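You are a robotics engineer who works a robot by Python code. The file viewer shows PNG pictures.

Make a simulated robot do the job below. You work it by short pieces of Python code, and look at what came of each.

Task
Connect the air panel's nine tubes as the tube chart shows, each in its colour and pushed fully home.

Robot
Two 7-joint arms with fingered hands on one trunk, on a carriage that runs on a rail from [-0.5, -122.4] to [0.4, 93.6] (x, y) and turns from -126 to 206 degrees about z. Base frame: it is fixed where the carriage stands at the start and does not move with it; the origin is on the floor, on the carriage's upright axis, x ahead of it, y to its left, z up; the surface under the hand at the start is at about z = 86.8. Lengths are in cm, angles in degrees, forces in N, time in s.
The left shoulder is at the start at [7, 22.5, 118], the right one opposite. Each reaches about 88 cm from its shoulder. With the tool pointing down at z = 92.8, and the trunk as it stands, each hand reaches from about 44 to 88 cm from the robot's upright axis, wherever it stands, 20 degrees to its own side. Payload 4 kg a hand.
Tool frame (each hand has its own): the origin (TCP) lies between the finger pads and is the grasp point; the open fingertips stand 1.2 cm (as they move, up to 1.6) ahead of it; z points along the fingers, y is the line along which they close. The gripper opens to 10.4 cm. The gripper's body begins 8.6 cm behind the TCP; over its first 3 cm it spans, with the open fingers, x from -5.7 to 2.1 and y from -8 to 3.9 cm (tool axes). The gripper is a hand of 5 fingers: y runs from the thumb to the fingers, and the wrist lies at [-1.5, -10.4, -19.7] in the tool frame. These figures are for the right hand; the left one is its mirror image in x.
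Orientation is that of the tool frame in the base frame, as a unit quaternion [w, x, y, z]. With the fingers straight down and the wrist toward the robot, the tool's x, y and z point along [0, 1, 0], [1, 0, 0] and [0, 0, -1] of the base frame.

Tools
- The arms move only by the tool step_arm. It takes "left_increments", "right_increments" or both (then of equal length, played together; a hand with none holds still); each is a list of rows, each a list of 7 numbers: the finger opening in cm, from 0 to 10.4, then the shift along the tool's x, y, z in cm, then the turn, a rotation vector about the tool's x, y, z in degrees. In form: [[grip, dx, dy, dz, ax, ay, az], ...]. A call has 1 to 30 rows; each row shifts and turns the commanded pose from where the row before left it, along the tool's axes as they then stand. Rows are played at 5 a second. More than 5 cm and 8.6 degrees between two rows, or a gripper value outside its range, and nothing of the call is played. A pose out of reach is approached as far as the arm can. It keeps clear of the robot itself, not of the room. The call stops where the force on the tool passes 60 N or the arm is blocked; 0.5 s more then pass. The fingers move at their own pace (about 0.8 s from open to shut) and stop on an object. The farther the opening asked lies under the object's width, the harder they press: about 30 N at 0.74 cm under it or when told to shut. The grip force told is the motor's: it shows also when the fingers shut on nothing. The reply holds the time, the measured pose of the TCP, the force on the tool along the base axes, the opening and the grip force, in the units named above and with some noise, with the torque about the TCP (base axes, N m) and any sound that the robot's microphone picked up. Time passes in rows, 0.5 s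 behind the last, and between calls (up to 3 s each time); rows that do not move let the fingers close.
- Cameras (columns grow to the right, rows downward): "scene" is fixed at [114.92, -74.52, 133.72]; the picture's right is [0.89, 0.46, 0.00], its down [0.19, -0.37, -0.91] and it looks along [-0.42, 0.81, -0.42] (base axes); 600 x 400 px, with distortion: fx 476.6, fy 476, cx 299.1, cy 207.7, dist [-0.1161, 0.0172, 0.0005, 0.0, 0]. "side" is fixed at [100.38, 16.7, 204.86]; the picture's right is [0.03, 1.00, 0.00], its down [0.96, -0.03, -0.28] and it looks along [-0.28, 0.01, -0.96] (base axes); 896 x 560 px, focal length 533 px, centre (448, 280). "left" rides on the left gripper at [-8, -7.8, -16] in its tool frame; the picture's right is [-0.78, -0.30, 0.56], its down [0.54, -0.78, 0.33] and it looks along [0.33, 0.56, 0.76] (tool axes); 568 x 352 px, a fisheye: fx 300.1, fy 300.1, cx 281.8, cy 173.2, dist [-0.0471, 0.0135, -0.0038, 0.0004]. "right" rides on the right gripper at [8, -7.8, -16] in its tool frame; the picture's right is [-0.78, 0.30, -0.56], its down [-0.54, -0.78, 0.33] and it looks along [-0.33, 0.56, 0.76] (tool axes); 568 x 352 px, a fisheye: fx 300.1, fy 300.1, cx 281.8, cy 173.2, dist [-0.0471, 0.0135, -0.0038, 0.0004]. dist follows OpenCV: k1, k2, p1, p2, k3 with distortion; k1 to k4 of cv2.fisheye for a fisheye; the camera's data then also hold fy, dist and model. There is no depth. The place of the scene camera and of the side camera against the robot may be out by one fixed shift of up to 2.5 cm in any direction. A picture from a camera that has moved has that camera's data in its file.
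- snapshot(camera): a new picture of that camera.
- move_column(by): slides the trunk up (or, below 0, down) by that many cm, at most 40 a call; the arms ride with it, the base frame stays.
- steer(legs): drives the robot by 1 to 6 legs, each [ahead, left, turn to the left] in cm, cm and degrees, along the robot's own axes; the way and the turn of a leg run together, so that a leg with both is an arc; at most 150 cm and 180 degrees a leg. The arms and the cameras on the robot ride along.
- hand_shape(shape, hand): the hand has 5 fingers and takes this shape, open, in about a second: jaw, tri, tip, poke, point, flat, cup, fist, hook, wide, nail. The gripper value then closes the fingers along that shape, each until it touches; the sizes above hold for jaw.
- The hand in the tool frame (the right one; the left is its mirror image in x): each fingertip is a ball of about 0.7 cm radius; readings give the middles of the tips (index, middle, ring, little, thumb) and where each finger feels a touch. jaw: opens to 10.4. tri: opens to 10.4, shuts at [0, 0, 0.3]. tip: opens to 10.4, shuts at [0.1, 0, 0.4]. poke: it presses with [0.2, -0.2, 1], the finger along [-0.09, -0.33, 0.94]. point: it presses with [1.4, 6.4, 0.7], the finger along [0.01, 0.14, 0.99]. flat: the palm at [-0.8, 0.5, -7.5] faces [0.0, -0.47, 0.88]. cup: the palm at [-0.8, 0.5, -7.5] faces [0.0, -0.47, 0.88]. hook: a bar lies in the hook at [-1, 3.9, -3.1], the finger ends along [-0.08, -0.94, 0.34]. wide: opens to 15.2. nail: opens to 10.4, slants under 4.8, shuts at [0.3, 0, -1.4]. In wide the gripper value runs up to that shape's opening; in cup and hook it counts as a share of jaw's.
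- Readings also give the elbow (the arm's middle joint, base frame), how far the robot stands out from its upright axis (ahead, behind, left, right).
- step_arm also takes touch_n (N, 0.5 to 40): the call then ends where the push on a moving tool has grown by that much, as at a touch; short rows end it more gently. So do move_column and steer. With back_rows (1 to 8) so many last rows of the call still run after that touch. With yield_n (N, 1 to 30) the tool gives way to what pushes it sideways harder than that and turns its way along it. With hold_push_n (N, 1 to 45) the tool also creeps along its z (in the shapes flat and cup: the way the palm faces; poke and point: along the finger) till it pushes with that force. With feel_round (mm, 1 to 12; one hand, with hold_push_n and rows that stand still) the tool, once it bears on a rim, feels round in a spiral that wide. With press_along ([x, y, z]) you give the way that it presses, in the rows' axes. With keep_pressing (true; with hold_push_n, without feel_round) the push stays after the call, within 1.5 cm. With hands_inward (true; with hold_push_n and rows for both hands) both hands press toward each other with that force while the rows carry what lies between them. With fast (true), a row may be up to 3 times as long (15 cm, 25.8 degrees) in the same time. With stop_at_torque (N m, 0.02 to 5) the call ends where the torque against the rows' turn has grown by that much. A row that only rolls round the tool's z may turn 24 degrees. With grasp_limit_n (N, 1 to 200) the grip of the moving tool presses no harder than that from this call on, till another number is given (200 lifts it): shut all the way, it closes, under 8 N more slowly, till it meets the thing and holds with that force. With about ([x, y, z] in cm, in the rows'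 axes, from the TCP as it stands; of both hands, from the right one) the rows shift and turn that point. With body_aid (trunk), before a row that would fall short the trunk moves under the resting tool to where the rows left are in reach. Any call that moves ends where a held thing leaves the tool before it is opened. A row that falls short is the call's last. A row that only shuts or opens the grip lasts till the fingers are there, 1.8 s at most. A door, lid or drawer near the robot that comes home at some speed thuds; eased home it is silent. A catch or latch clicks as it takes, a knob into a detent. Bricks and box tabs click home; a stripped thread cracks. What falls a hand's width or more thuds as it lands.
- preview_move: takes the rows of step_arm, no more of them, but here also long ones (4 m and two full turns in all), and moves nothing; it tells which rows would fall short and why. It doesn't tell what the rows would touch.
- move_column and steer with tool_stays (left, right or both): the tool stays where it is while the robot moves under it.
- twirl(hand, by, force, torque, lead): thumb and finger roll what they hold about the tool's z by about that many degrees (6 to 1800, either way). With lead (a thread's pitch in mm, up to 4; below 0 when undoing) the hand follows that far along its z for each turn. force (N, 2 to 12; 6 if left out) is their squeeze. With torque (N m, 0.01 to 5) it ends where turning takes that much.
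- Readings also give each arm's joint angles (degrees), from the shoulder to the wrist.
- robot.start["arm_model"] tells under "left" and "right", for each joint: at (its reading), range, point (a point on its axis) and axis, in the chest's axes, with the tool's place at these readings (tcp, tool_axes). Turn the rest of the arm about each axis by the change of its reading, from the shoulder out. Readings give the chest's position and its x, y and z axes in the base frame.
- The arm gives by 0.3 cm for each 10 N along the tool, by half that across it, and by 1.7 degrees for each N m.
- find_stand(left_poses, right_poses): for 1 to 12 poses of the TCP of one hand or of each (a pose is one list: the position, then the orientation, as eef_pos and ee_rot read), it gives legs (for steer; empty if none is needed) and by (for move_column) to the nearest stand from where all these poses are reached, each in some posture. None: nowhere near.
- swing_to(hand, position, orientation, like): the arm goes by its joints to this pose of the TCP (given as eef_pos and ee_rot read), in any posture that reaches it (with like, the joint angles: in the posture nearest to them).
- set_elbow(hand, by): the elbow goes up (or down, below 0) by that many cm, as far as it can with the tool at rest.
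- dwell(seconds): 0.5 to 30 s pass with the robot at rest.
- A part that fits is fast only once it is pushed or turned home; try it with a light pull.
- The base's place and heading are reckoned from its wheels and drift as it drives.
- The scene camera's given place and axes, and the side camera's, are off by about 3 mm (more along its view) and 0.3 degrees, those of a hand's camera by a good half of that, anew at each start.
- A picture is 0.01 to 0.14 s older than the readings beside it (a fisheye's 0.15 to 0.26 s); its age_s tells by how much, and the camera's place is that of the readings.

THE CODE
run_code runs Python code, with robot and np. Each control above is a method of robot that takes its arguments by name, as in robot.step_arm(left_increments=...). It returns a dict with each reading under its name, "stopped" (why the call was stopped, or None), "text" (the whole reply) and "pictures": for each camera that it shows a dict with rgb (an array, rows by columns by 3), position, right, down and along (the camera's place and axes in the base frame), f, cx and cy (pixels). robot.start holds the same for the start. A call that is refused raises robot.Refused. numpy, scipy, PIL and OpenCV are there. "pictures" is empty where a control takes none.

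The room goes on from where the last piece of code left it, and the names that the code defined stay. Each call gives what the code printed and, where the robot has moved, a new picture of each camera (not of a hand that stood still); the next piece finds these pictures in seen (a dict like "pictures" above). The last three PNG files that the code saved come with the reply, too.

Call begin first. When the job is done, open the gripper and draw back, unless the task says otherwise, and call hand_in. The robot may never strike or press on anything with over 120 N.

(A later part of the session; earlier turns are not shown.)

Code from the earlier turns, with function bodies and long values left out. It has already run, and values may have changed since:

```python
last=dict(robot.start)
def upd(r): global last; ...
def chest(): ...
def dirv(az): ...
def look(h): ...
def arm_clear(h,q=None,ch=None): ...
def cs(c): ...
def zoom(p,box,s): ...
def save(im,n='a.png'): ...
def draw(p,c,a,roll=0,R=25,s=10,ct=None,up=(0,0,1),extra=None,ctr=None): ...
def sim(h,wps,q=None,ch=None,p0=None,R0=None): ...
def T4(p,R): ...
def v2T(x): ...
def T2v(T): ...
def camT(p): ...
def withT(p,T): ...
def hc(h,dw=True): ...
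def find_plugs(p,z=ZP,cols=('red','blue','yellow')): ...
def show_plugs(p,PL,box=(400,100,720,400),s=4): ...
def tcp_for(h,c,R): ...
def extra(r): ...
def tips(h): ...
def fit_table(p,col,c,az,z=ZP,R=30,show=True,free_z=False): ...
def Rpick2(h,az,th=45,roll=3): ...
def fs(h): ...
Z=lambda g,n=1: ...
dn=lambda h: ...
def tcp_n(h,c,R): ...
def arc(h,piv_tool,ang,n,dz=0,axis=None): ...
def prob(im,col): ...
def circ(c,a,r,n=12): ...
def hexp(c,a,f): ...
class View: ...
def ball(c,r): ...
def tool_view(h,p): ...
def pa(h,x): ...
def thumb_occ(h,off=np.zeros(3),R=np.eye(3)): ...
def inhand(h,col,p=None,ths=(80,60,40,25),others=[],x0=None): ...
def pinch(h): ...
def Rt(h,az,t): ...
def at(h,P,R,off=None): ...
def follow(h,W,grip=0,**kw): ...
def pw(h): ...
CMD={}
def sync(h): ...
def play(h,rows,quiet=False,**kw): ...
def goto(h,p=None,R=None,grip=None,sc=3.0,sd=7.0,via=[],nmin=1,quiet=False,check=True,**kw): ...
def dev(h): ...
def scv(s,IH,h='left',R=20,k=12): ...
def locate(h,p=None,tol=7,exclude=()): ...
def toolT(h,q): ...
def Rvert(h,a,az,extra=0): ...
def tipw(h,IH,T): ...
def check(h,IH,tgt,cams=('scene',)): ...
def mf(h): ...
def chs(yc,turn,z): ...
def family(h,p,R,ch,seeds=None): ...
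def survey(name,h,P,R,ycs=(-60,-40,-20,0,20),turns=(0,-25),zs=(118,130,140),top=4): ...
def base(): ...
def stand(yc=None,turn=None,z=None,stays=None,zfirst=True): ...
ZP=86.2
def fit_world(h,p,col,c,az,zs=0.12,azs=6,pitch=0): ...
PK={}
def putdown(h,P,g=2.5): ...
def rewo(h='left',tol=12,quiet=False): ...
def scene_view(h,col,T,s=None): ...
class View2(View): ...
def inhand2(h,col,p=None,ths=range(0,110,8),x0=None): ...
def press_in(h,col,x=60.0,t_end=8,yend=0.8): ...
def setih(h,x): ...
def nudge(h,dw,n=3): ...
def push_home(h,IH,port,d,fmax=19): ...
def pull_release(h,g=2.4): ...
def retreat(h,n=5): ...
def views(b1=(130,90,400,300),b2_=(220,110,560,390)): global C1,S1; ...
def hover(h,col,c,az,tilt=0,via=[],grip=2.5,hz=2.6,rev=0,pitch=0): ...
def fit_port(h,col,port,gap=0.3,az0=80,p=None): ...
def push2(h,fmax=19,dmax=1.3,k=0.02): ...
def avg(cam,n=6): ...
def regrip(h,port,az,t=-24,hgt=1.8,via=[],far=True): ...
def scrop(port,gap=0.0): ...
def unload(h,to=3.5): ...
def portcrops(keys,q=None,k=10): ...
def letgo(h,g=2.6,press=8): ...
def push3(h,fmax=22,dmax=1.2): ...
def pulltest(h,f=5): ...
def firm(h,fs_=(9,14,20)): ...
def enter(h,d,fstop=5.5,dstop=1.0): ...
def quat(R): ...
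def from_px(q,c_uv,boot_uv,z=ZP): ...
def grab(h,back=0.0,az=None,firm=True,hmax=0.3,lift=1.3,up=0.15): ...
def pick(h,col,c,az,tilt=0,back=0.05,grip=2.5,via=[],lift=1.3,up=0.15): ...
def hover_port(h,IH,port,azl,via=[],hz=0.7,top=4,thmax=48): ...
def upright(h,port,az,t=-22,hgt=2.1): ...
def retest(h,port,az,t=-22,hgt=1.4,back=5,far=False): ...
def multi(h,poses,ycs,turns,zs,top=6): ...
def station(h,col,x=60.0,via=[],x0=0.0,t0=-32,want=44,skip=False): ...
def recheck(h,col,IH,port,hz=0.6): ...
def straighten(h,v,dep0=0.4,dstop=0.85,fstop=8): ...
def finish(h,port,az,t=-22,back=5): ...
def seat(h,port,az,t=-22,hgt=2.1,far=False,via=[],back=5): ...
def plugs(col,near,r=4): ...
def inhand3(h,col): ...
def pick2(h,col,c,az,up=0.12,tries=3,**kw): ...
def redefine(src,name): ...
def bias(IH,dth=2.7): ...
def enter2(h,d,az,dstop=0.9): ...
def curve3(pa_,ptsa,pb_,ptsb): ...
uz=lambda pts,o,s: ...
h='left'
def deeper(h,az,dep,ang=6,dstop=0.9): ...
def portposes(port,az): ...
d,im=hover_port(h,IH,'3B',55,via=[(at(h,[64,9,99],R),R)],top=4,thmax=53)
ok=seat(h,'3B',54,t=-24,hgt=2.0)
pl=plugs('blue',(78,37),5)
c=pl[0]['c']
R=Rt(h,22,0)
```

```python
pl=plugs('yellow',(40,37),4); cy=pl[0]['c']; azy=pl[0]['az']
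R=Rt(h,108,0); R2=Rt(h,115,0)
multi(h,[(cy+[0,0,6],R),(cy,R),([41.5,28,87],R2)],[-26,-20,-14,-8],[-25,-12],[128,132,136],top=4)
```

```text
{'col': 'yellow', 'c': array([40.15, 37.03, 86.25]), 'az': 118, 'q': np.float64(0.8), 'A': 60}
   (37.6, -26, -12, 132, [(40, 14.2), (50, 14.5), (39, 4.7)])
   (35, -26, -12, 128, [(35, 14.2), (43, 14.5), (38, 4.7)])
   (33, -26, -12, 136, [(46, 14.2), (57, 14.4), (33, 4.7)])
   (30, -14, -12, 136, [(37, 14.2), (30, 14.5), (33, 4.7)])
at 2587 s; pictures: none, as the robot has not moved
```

```python
R=Rt(h,85,-10); goto(h,at(h,[56,33,102],R),R,sc=2.5)
stand(-21,-22,133,stays='left'); print(last['left_joint angles'])
R=Rt(h,105,0)
IH=pick2(h,'yellow',np.r_[cy[:2],ZP],108,up=0.08,via=[(at(h,[46,36,98],R),R)])
```

```text
stand [ -0.11 -21.03 -22.2 ] [ -0.   -21.11 133.15] clear (19.6, 26.9) (34.6, 47.1) elbow [18.57, 31.09, 133.96]
[80.9, 109.4, -109.6, 79.3, 132.3, -32.9, -35.8]
{'err': 0.001, 'lim': 25, 'chart': 14.2, 'table': 12.2, 'q': array([  38.,  100., -122.,   89.,  117.,   27.,    8.])}
plug [40.22 36.82 86.16] 115.8 roll -17 shift [ 0.07 -0.21 -0.04] [-0.1   0.02 -0.04]
pressed [40.05 36.83 86.57] [None, None, None, None, None]
shut up 0.02 0.89 [[-0.43, 0.58, -1.11], None, None, None, [-0.24, -0.74, -1.18]]
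 w [0.64, 0.61, 0.5] [[-0.13, 0.39, -0.94], None, None, None, [-0.06, -0.8, -0.91]]
 inhand [ -0.11  -0.32  -0.06 105.05  -3.59  25.08]
 quality cz -0.9 n -0.32 w 0.5
down at [39.93 36.49 86.93]
{'err': 0.0, 'lim': 28, 'chart': 13.2, 'table': 12.2, 'q': array([  33.,  101., -116.,   93.,  134.,   28.,   -1.])}
plug [40.26 36.1  86.32] 117.3 roll -13 shift [ 0.16 -0.54  0.12] [-0.04  0.29 -0.33]
pressed [40.23 35.92 86.51] [None, None, None, None, None]
shut up 0.0 0.94 [[-0.41, 0.57, -1.07], None, None, None, [-0.27, -0.84, -1.13]]
 w [0.64, 0.49, 0.45] [[-0.59, 0.5, -0.86], None, None, None, [-0.43, -0.78, -0.91]]
 inhand [  0.12  -0.23   0.03 103.27  -3.47  29.7 ]
 quality cz -0.94 n -0.23 w 0.45
down at [40.39 35.22 87.04]
{'err': 0.0, 'lim': 22, 'chart': 12.1, 'table': 12.2, 'q': array([  30.,  100., -113.,   95.,  139.,   29.,   -5.])}
plug [40.13 35.24 86.35] 111.0 roll 36 shift [-0.1  -0.36  0.15] [-0.03 -0.16 -0.13]
pressed [40.07 35.32 86.39] [[-0.55, 1.55, -0.63], None, None, None, None]
shut up -0.15 0.84 [[-0.53, 0.71, -1.21], None, None, None, [-0.18, -0.81, -1.49]]
 w [0.72, 0.66, 0.6] [[-0.38, 0.49, -1.34], None, None, None, [-0.19, -0.83, -1.45]]
 inhand [ -0.1    0.4    0.15 106.72  -0.81  -2.29]
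 quality cz -1.46 n 0.4 w 0.6
Traceback (most recent call last):
  File "code221", line 4, in <module>
    IH=pick2(h,'yellow',np.r_[cy[:2],ZP],108,up=0.08,via=[(at(h,[46,36,98],R),R)])
  File "code154", line 8, in pick2
    if k==tries-1: raise RuntimeError('poor hold')
                   ^^^^^^^^^^^^^^^^^^^^^^^^^^^^^^^
RuntimeError: poor hold
at 2657 s; pictures: scene, right, left, side, a.png
```

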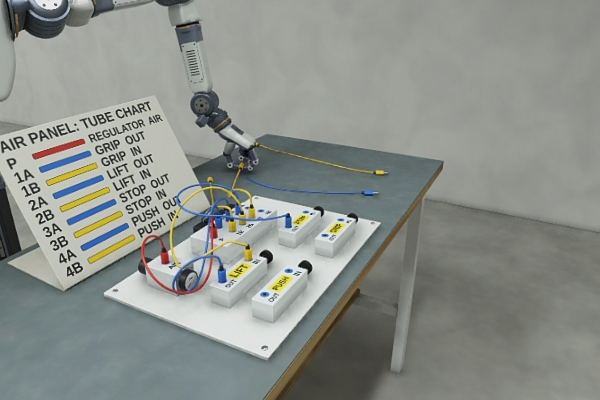

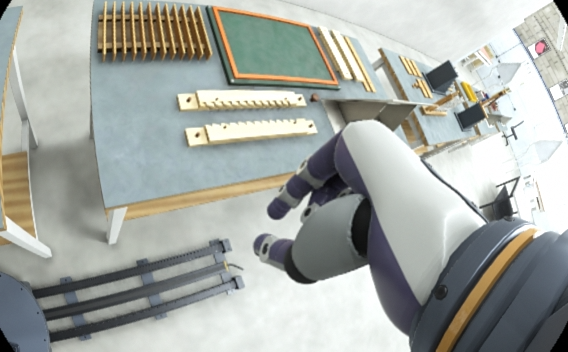

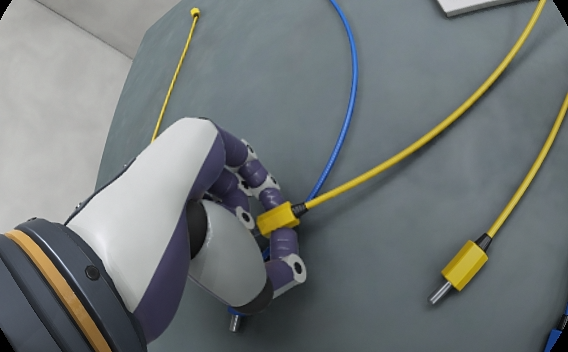

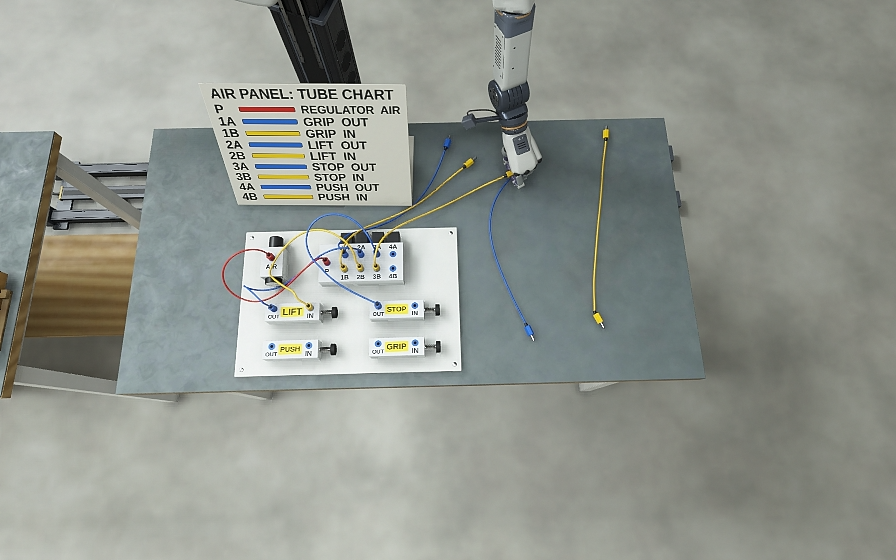

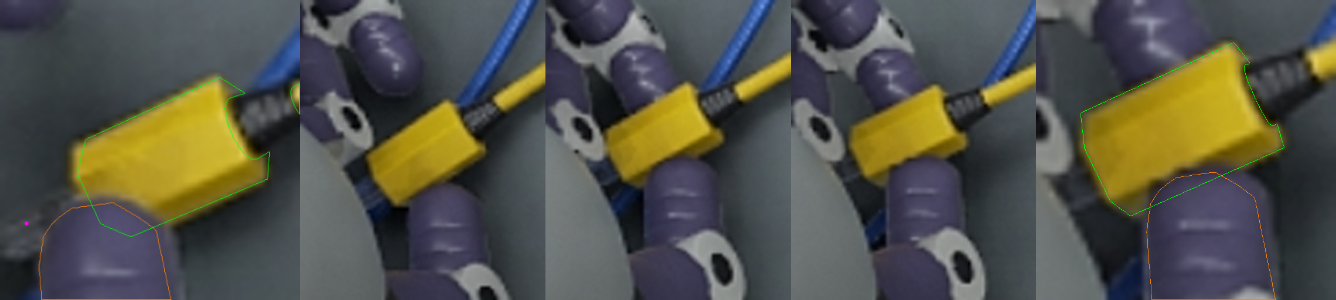

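```python
play(h,Z(0,3),grasp_limit_n=10,quiet=True)
R=Rt(h,105,0)
goto(h,at(h,[41.3,28,87.9],R),R,via=[(at(h,[40.2,31.5,88.2],R),R)],sc=0.8)
print(last['left_grip_width'],last['left_touch'],last['left_ft_force'])
try: putdown(h,[41.3,28,ZP+0.1])
except RuntimeError as e: print(e); play(h,Z(2.5,3),quiet=True); sync(h); goto(h,CMD[h][0]+[0,0,2.6],sc=1)
R=Rt(h,85,-5); goto(h,at(h,[58,34,103],R),R,via=[(CMD[h][0]+[1,1,6],CMD[h][1])],sc=2.5)
views(b2_=(300,100,660,390))
```

```text
0.6 [[-0.5, 0.48, -1.29], None, None, None, [-0.24, -0.87, -1.42]] [-0.6, 0.7, 0.3]
down at [41.18 27.74 86.43]
at 2668 s; pictures: scene, left, side, a.png, b.png
```

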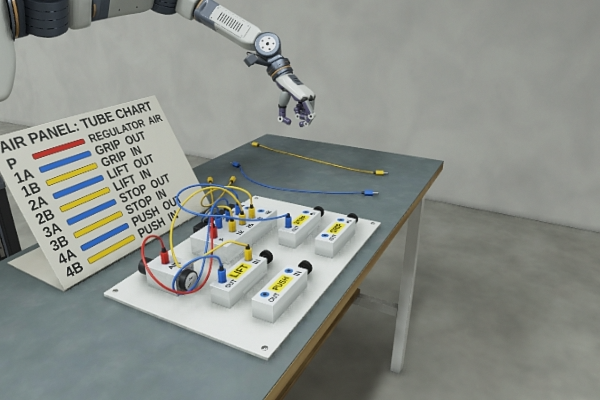

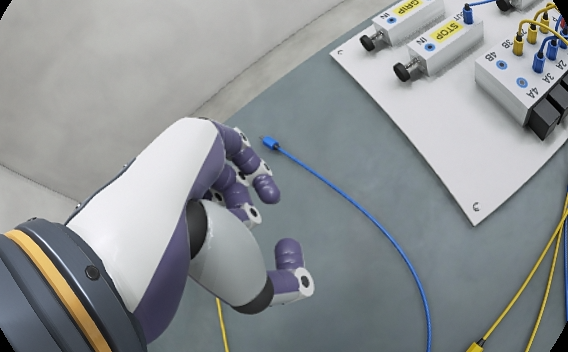

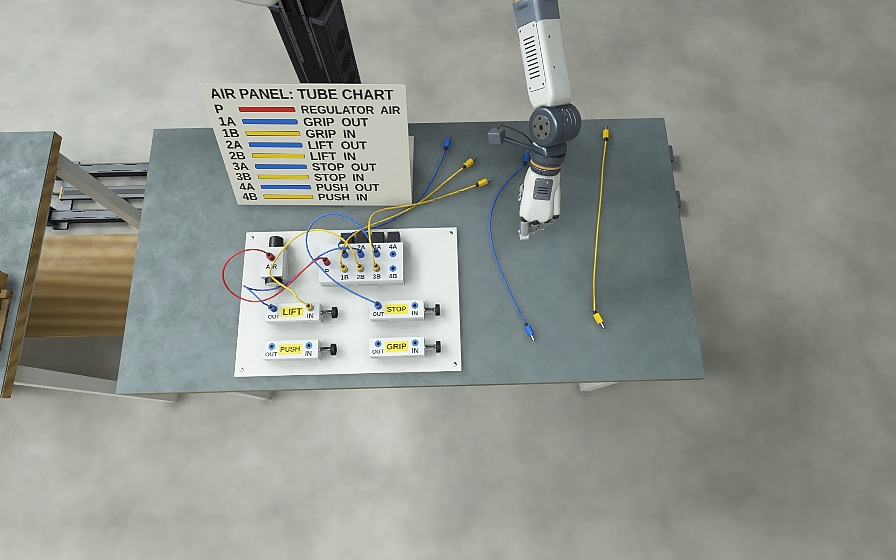

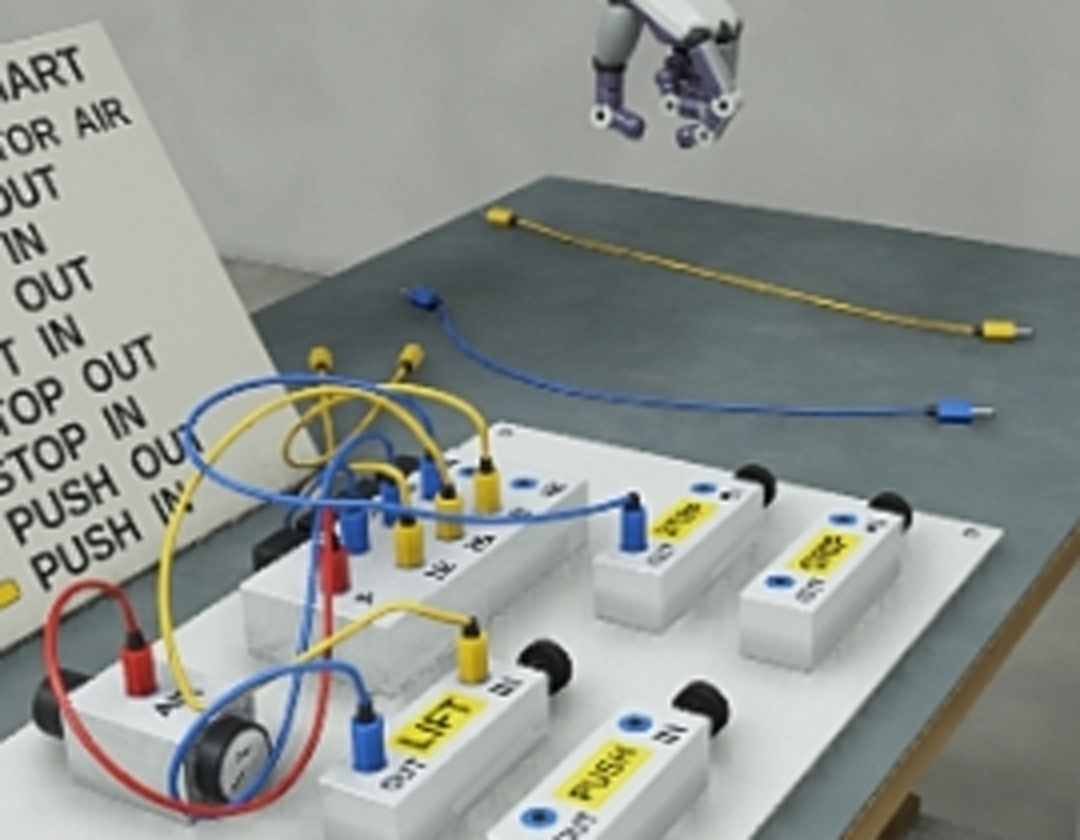

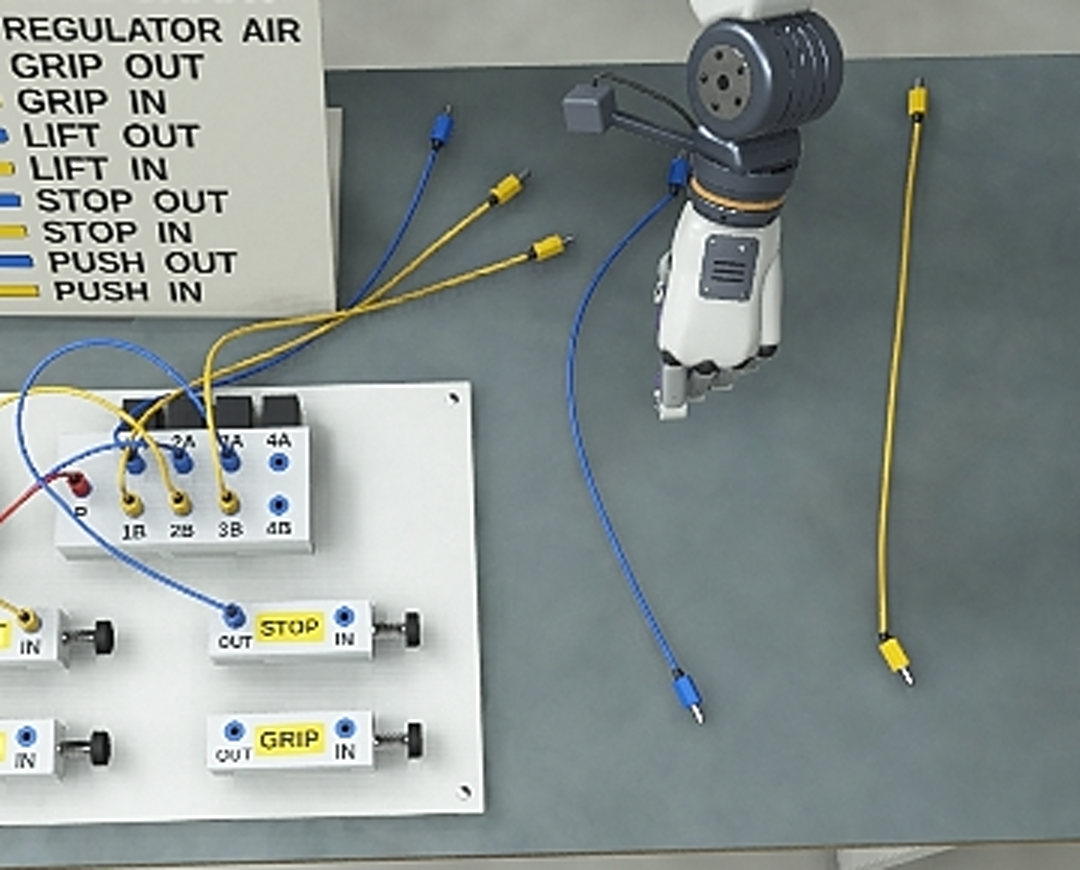

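```python
stand(4,-25,126,stays='left')
R=Rt(h,50,-5); goto(h,at(h,[68,36,102],R),R,sc=2.5)
stand(24,-42,122,stays='left'); print(last['left_joint angles'])
R=Rt(h,22,0)
IH=pick2(h,'blue',np.r_[c[:2],ZP],21,up=0.08,via=[(at(h,[75,37,98],R),R)])
```

```text
stand [  0.06   3.67 -24.8 ] [  0.     3.65 126.09] clear (17.1, 28.7) (31.0, 41.7) elbow [24.75, 51.26, 139.34]
stand [  0.27  24.12 -42.2 ] [  0.1   24.13 121.88] clear (23.3, 27.8) (36.3, 42.7) elbow [39.23, 60.16, 137.56]
[12.4, 120.0, -44.1, 106.3, 132.9, -20.5, -17.6]
{'err': 0.0, 'lim': 33, 'chart': 23.3, 'table': 12.2, 'q': array([ 24.,  73., -30.,  59., 112., -56., -63.])}
plug [78.37 36.73 86.27] 23.4 roll -22 shift [-0.04 -0.01  0.07] [-0.06 -0.05  0.1 ]
pressed [78.48 36.74 86.41] [[-0.63, 1.44, -0.71], None, None, None, None]
shut up 0.0 0.96 [[-0.4, 0.84, -1.32], None, None, None, [-0.29, -0.9, -1.33]]
 w [0.86, 0.83, 0.7] [[-0.61, 0.57, -1.57], None, None, None, [-0.4, -0.78, -1.45]]
 inhand [ 0.21 -0.2   0.16 92.4   5.1   9.52]
 quality cz -1.46 n -0.2 w 0.65
at 2707 s; pictures: scene, right, left, side, a.png
```

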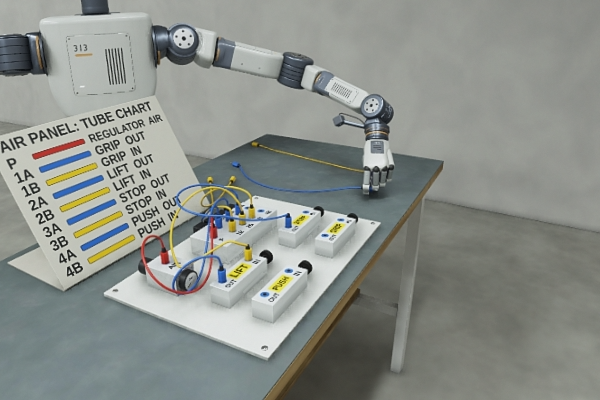

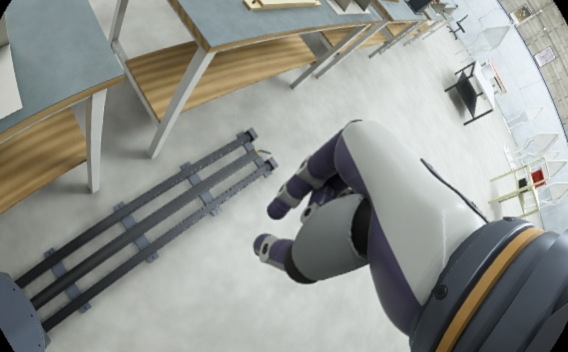

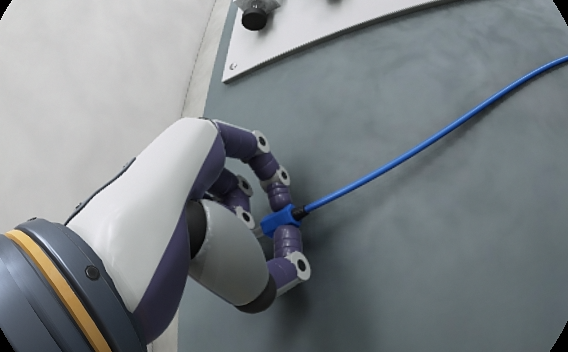

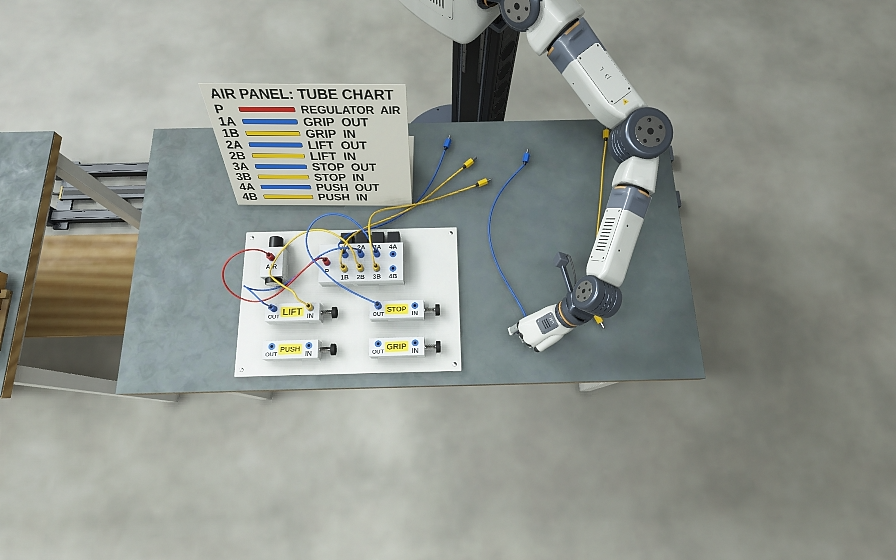

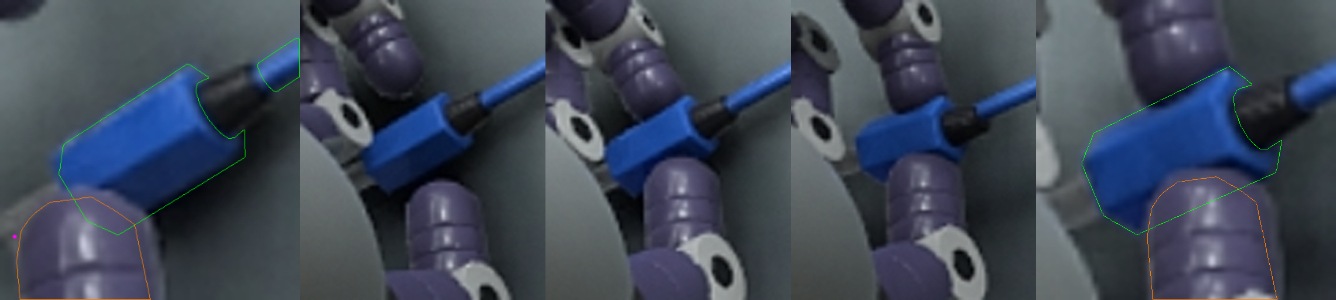

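```python
print(last['left_touch'],last['left_fingertips'])
play(h,Z(0,2),grasp_limit_n=8,quiet=True)
az=PK['az']; c2=np.r_[pw(h)[:2]+dirv(az)[:2]*0.2,ZP]
putdown(h,np.r_[pw(h)[:2],ZP+0.15])
IH=pick2(h,'blue',c2,az,up=0.08)
print(last['left_touch'],last['left_fingertips'])
```

```text
[[-0.69, 0.57, -1.53], None, None, None, [-0.53, -0.77, -1.38]] [[-0.78, 0.89, -1.47], [0.78, -0.23, -5.93], [2.6, -0.39, -6.53], [3.66, -0.53, -6.94], [-0.41, -1.3, -1.52]]
down at [77.76 36.93 86.42]
{'err': 0.0, 'lim': 52, 'chart': 23.4, 'table': 12.2, 'q': array([ 22.,  74., -30.,  61., 112., -54., -60.])}
plug [78.18 36.96 86.22] 28.3 roll -22 shift [-0.18  0.1   0.02] [ 0.24  0.08 -0.03]
pressed [78.05 36.95 86.48] [[-0.64, 1.49, -0.75], None, None, None, None]
shut up -0.12 1.12 [[-0.44, 0.98, -1.2], None, None, None, [-0.31, -0.75, -1.37]]
 w [0.9, 0.8, 0.76] [[-0.35, 0.65, -1.43], None, None, None, [-0.45, -0.85, -1.38]]
 inhand [ 0.26 -0.16  0.06 97.46 -3.54  9.04]
 quality cz -1.44 n -0.16 w 0.76
[[-0.26, 0.61, -1.49], None, None, None, [-0.36, -0.82, -1.38]] [[-0.39, 1.06, -1.47], [0.86, -0.34, -5.86], [2.55, -0.53, -6.51], [3.63, -0.55, -7.04], [-0.32, -1.28, -1.52]]
at 2729 s; pictures: scene, left, side, a.png
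```

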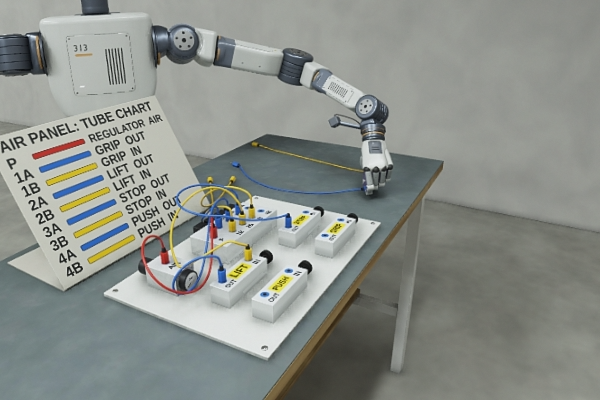

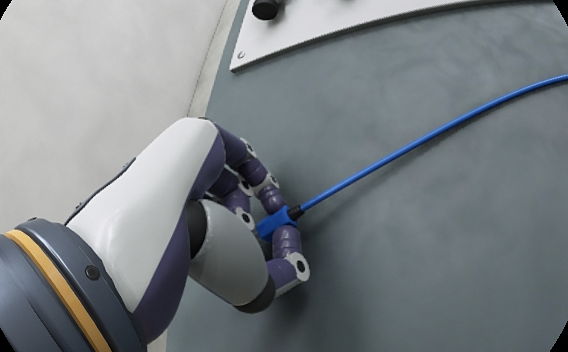

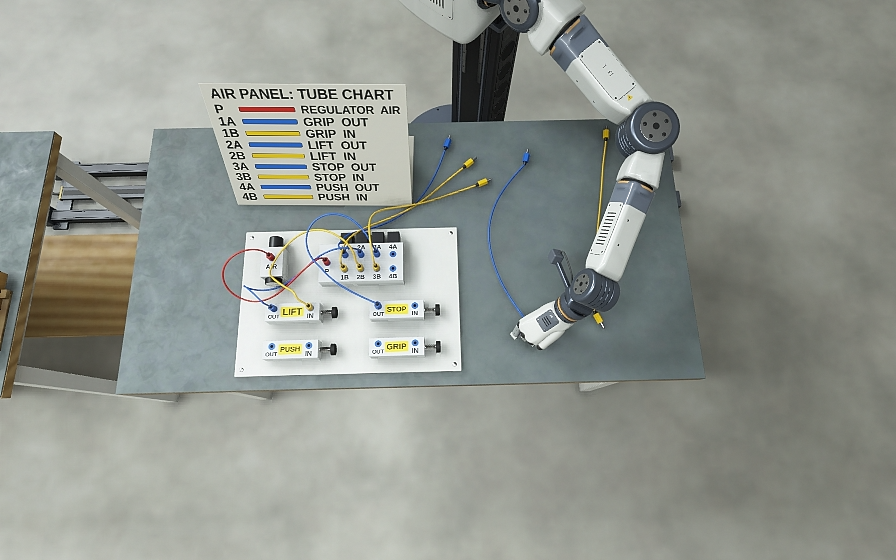

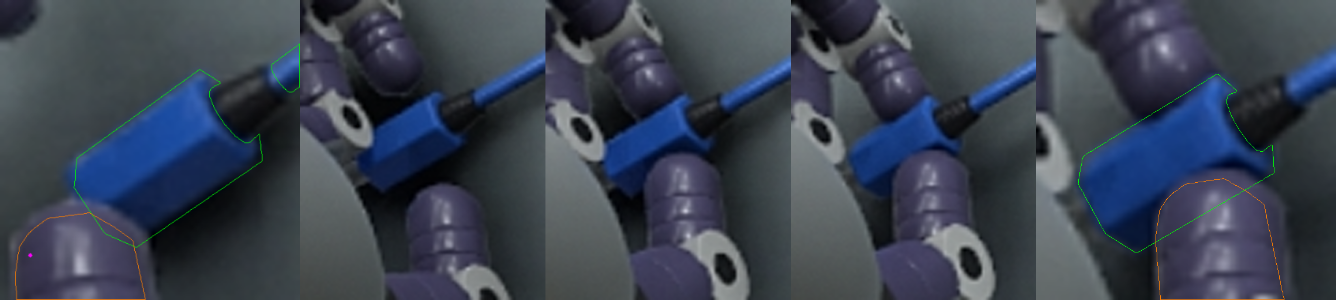

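```python
Ra=Rt(h,35,-10); Rb=Rt(h,62,-15)
goto(h,at(h,[67,27,104],Rb),Rb,via=[(CMD[h][0]+[-0.5,-0.3,5],CMD[h][1]),(at(h,[73,33,100],Ra),Ra)],sc=2)
stand(6,-25,124,stays='left')
print(last['left_grip_width'],last['left_touch'],last['left_joint angles'])
Rc=Rt(h,85,-25)
IH=station(h,'blue',x=60.3,via=[(at(h,[63,17,101],Rc),Rc)],x0=IH['x'][0],want=42)
```

```text
stand [  0.06   6.44 -25.2 ] [  0.05   6.26 124.11] clear (17.4, 28.6) (30.3, 40.1) elbow [33.14, 52.67, 128.2]
0.71 [[-0.27, 0.7, -1.55], None, None, None, [-0.32, -0.91, -1.44]] [-18.6, 98.0, 6.7, 96.2, 111.2, -39.6, 1.0]
rewo n 4 e 0.07 d [-0.04  0.13 -0.06] dev [ 0.11 -0.09  0.18] WO [-0.09  0.2  -0.45]
Traceback (most recent call last):
  File "code225", line 6, in <module>
    IH=station(h,'blue',x=60.3,via=[(at(h,[63,17,101],Rc),Rc)],x0=IH['x'][0],want=42)
  File "code46", line 20, in goto
    if s['err']>0.03 or s['chart']<0.5 or s['table']<0.5: raise RuntimeError(f'path refused {s}')
                                                          ^^^^^^^^^^^^^^^^^^^^^^^^^^^^^^^^^^^^^^^
RuntimeError: path refused {'err': 0.055, 'lim': 2, 'chart': 10.4, 'table': 13.1, 'q': array([-64., 129.,  16., 115.,  -6., -31., 170.])}
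at 2746 s; pictures: scene, right, left, side
```

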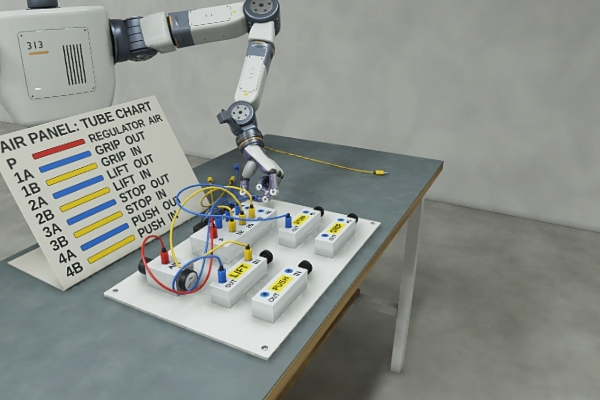

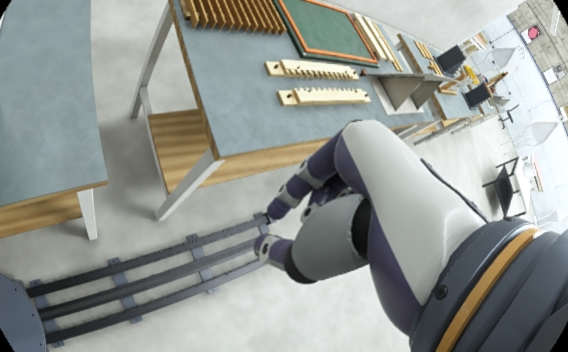

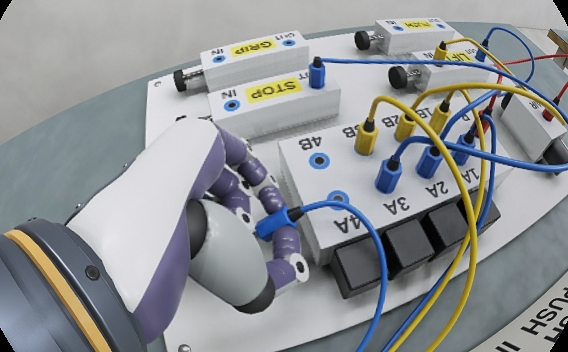

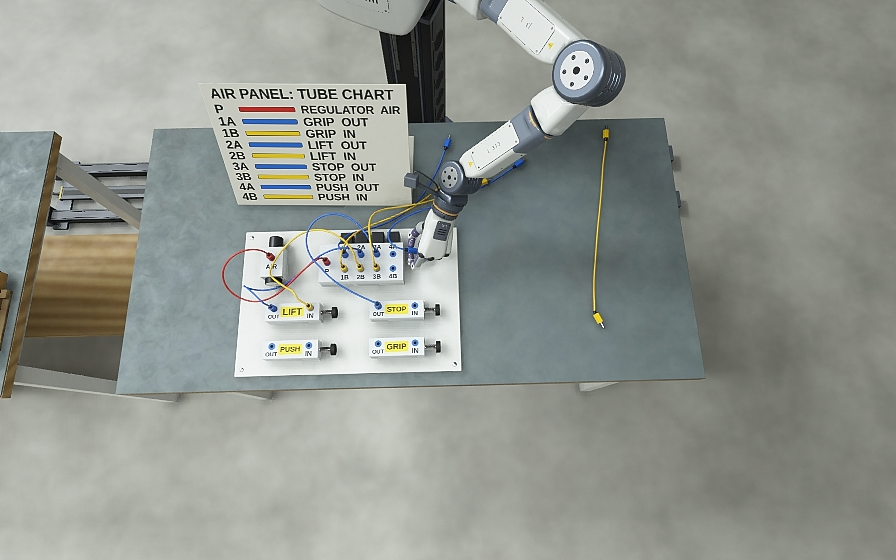

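```python
play(h,Z(0,3),grasp_limit_n=11,quiet=True); play(h,Z(0,3),grasp_limit_n=17,quiet=True)
print(last['left_joint angles'],last['left_grip_width'])
R=Rt(h,88,-28); goto(h,at(h,[62,16,97],R),R,via=[(CMD[h][0]+[0,2,1.5],CMD[h][1])],sc=1.5,check=False)
print(last['left_joint angles'],last['left_elbow'])
r=upd(robot.set_elbow(hand='left',by=-14)); print(extra(r)); sync(h)
print(last['left_joint angles'],last['left_elbow'],last['left_grip_width'],last['left_touch'])
```

```text
[-67.6, 119.8, 24.6, 115.3, -0.7, -30.6, 156.7] 0.73
[-40.6, 119.1, 3.2, 116.8, 11.5, -19.3, 144.1] [39.59, 45.57, 135.37]
['left_touch: [[-0.45, 0.62, -1.49], -, -, -, [-0.37, -0.72, -1.37]]', 'left hand out of reach, approached as far as the arm can: row 1']
[-60.3, 99.9, 36.2, 116.9, 43.2, -30.0, 96.9] [36.11, 51.04, 125.62] 0.73 [[-0.45, 0.62, -1.49], None, None, None, [-0.37, -0.72, -1.37]]
at 2751 s; pictures: scene, left, side
```

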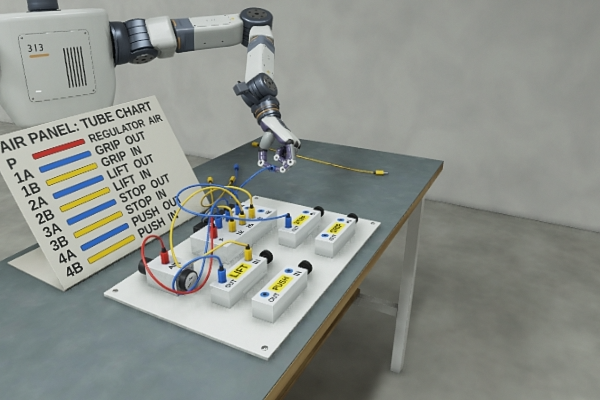

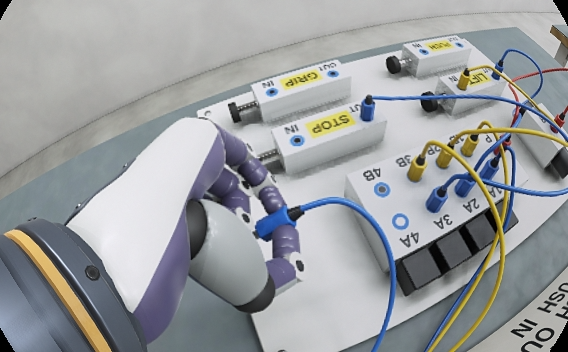

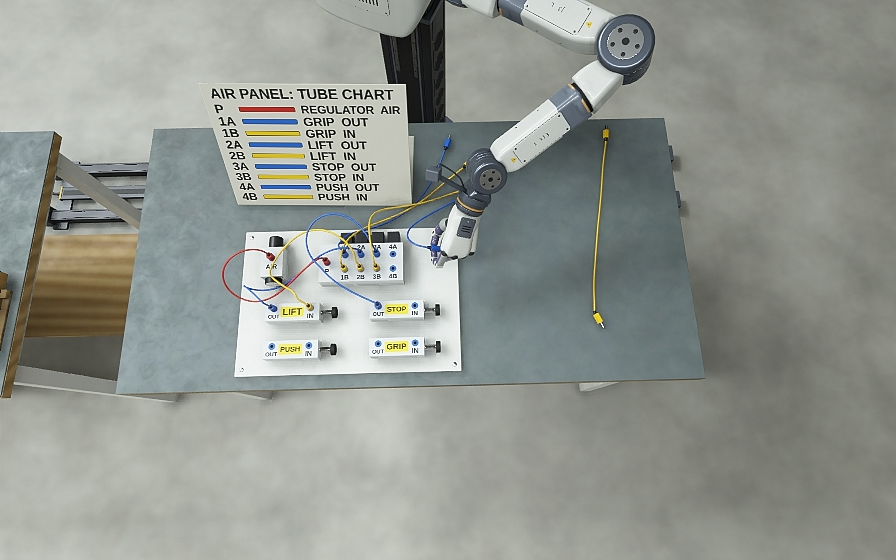

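```python
R=Rt(h,85,-25); goto(h,at(h,[63,22,103],R),R,sc=1.5,check=False)
print(last['left_joint angles'],last['left_elbow'])
p,R=CMD[h]
r=upd(robot.swing_to(hand='left',position=[float(x) for x in p],orientation=quat(R),like=[55,78,-65,110,70,-25,60])); print(extra(r)); sync(h)
print(last['left_joint angles'],last['left_elbow'],last['left_grip_width'],last['left_touch'],pw(h))
```

```text
[-43.7, 86.8, 36.9, 115.0, 71.5, -42.9, 58.1] [30.8, 54.23, 122.19]
['left_touch: [[-0.37, 0.63, -1.39], -, -, -, [-0.21, -0.86, -1.42]]']
[-53.1, 87.8, 43.1, 114.6, 69.6, -39.5, 59.6] [30.87, 54.18, 124.49] 0.68 [[-0.37, 0.63, -1.39], None, None, None, [-0.21, -0.86, -1.42]] [ 63.02  21.85 103.17]
at 2756 s; pictures: scene, left, side
```

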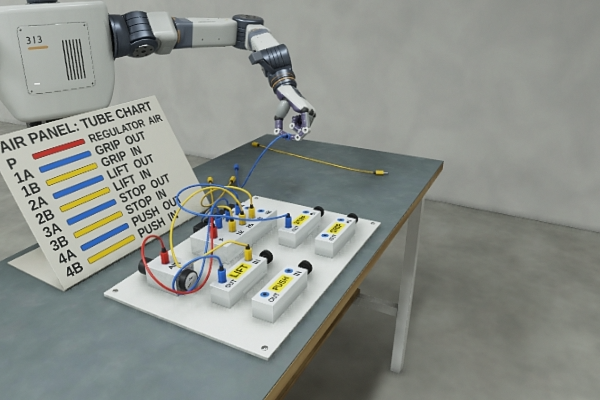

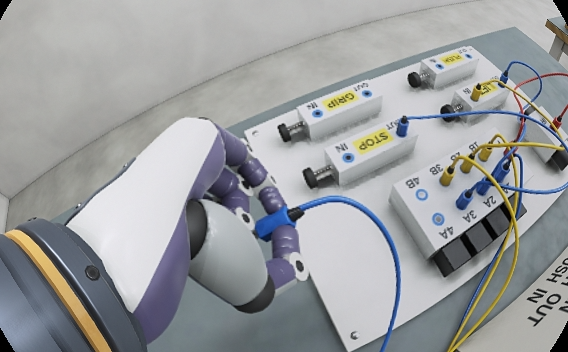

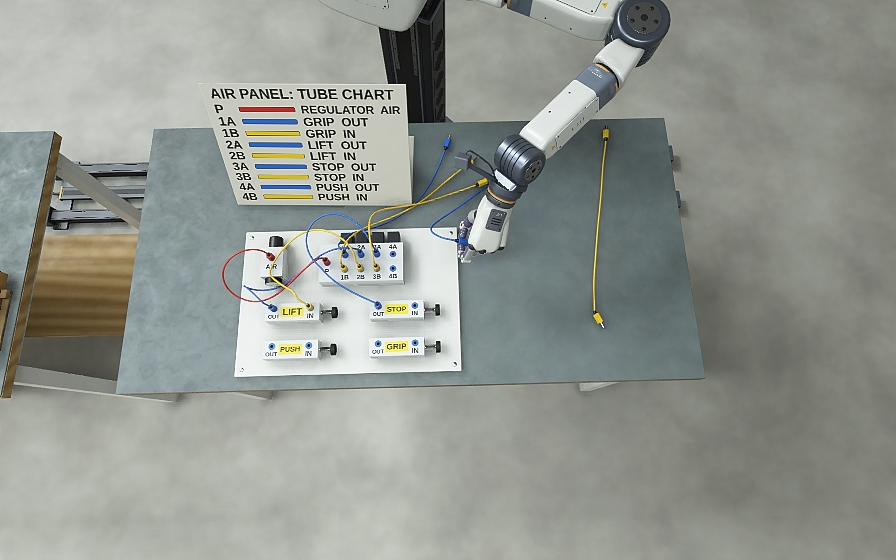

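```python
p,R=CMD[h]
f=family(h,p,R,chest())
for r in sorted(f,key=lambda r:r[4][0]): print([np.round(x,0) if isinstance(x,np.ndarray) else round(float(x),1) for x in r])
```

```text
[9.9, 30.0, 18.1, 26.6, array([ -5.,  98., -12., 114.,  71., -30.,  65.])]
[9.9, 30.0, 18.1, 17.9, array([ -4.,  64.,  12., 114.,  62., -64.,  46.])]
[9.9, 30.0, 18.1, 26.6, array([ 29.,  92., -42., 114.,  70., -36.,  61.])]
[9.9, 30.0, 18.1, 26.6, array([ 48.,  91., -60., 114.,  70., -37.,  61.])]
[9.9, 30.0, 18.1, 26.6, array([ 69.,  91., -80., 114.,  70., -37.,  60.])]
at 2756 s; pictures: none, as the robot has not moved
```

```python
R2=Rt(h,85,-25); p2=at(h,[63.5,18,103],R2)
f=family(h,p2,R2,chest(),seeds=[(60,80,-70,110,70,-35,60)]); print(f)
r=upd(robot.swing_to(hand='left',position=[float(x) for x in p2],orientation=quat(R2),like=[float(x) for x in f[0][4]])); print(extra(r)); sync(h)
print(last['left_joint angles'],last['left_elbow'],last['left_grip_width'],last['left_touch'],pw(h))
```

```text
[(np.float64(9.715312125884205), 29, 18.1, 26.5, array([ 60.,  85., -70., 115.,  63., -42.,  68.]))]
['left_touch: [[-0.4, 0.61, -1.34], -, -, -, [-0.38, -0.78, -1.38]]']
[-52.6, 95.0, 44.6, 115.8, 67.9, -41.6, 69.1] [34.08, 52.5, 123.84] 0.68 [[-0.4, 0.61, -1.34], None, None, None, [-0.38, -0.78, -1.38]] [ 63.37  17.94 102.95]
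at 2761 s; pictures: scene, left, side
```

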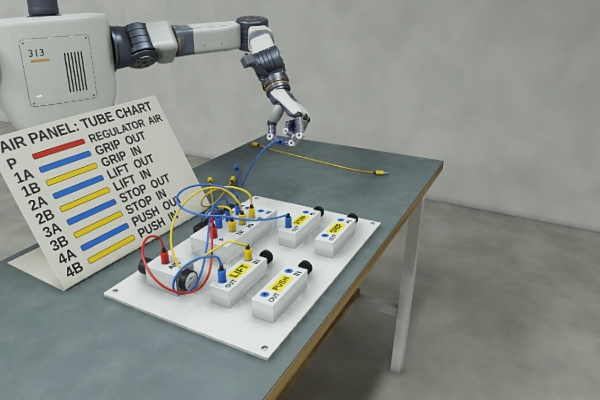

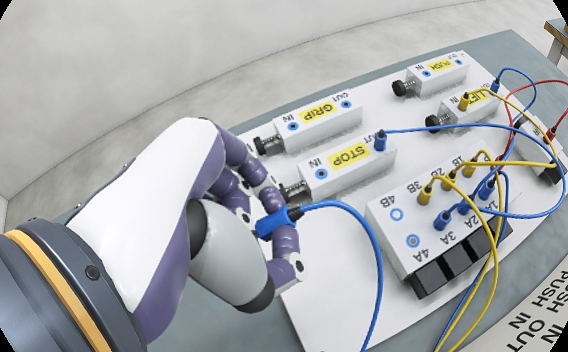

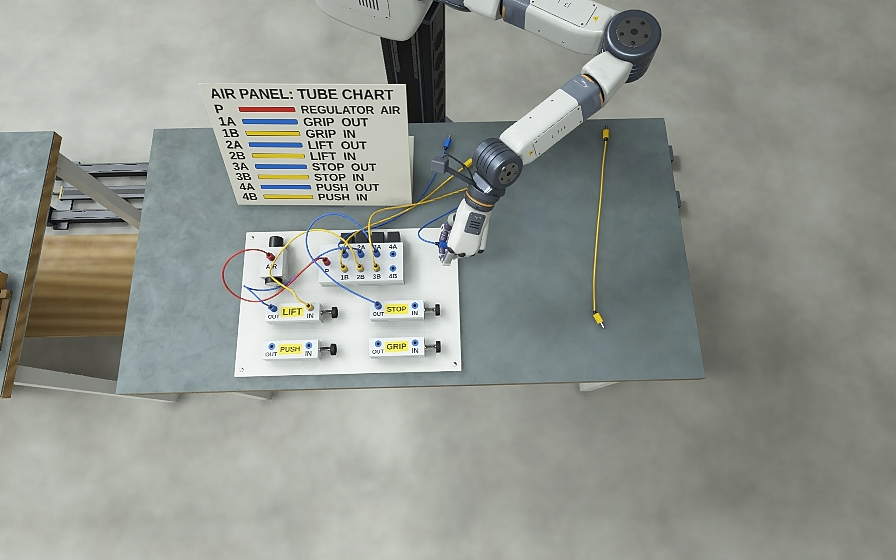

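```python
R=Rt(h,85,-25); goto(h,at(h,[62,24,103],R),R,sc=1.5,check=False); print(last['left_joint angles'],last['left_elbow'])
r=upd(robot.set_elbow(hand='left',by=-10)); print(extra(r)); sync(h)
print(last['left_joint angles'],last['left_elbow'],last['left_grip_width'],pw(h),arm_clear('left'))
R1=Rt(h,90,-32)
print(sim(h,[(at(h,[61,14,97],R1),R1),(at(h,[60.3,10.3,90],R1),R1),(at(h,[60.3,10,89.5],Rt(h,90,5)),Rt(h,90,5))]))
```

```text
[-47.5, 81.4, 44.3, 116.1, 73.5, -46.6, 51.9] [28.53, 55.08, 119.8]
['left_touch: [[-0.4, 0.67, -1.39], -, -, -, [-0.31, -0.82, -1.39]]']
[-11.4, 65.2, 22.3, 116.0, 66.9, -65.1, 43.8] [28.21, 52.42, 109.75] 0.68 [ 61.96  23.91 103.26] (17.2, 17.2)
{'err': 0.0, 'lim': 22, 'chart': 5.7, 'table': 7.5, 'q': array([ 25.,  41., -34., 113.,  14., -93.,  59.])}
at 2764 s; pictures: scene, left, side
```

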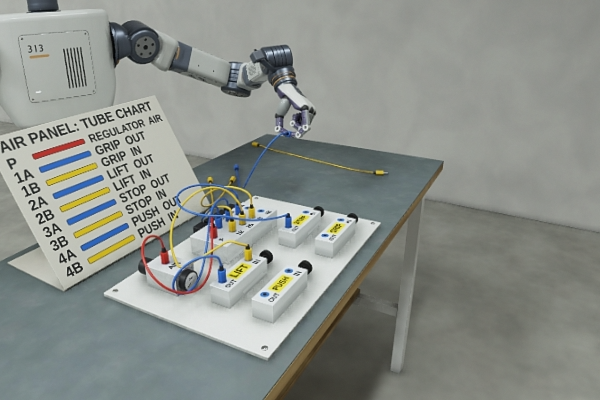

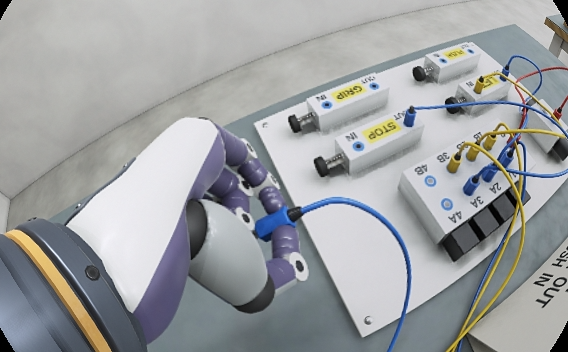

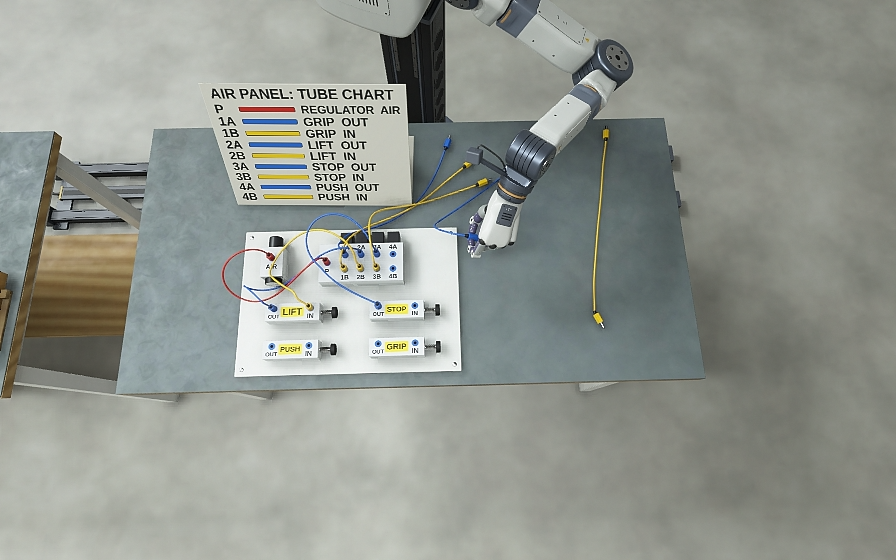

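```python
R1=Rt(h,90,-30); goto(h,at(h,[61,12.5,99],R1),R1,sc=1.5); print(last['left_joint angles'],last['left_elbow'])
r=upd(robot.set_elbow(hand='left',by=10)); sync(h); print(last['left_joint angles'],last['left_elbow'])
IH=inhand2(h,'blue',x0=IH['x']); print(IH['x'],last['left_touch'])
IH=station(h,'blue',x=60.3,x0=IH['x'][0],want=42)
```

```text
[8.0, 55.0, -6.0, 121.0, 43.7, -66.5, 66.0] [31.98, 46.84, 104.22]
[20.9, 72.6, -29.9, 120.8, 45.1, -52.4, 82.3] [34.27, 50.3, 113.78]
[  0.38  -0.24   0.15 107.46  -2.43 -15.89] [[-0.28, 0.51, -1.41], None, None, None, [-0.27, -0.81, -1.38]]
rewo n 4 e 0.07 d [ 0.   -0.1   0.07] dev [-0.09 -0.01  0.08] WO [-0.09  0.1  -0.38]
  arc [60.29  9.91 89.62] [0.31, 0.93, 0.03] 0.44 [ 0.36  0.09  0.18 82.11 -2.12  3.86]
  t-15 [60.08  9.84 89.73] [0.44, 1.79, 1.11] 0.46 [ 0.41  0.17  0.19 68.49 -2.95  8.57]
  t-7 [60.12  9.75 89.67] [-0.17, 1.43, 0.74] 0.46 [ 0.48  0.23  0.21 57.88 -1.77  7.71]
 inhand [ 0.58  0.13  0.21 63.98 -1.86  9.2 ] [ 2.45  0.01 -0.18] 0.15 [[-0.37, 0.57, -1.39], None, None, None, [-0.36, -0.76, -1.6]]
at 2784 s; pictures: scene, left, side, b.png
```

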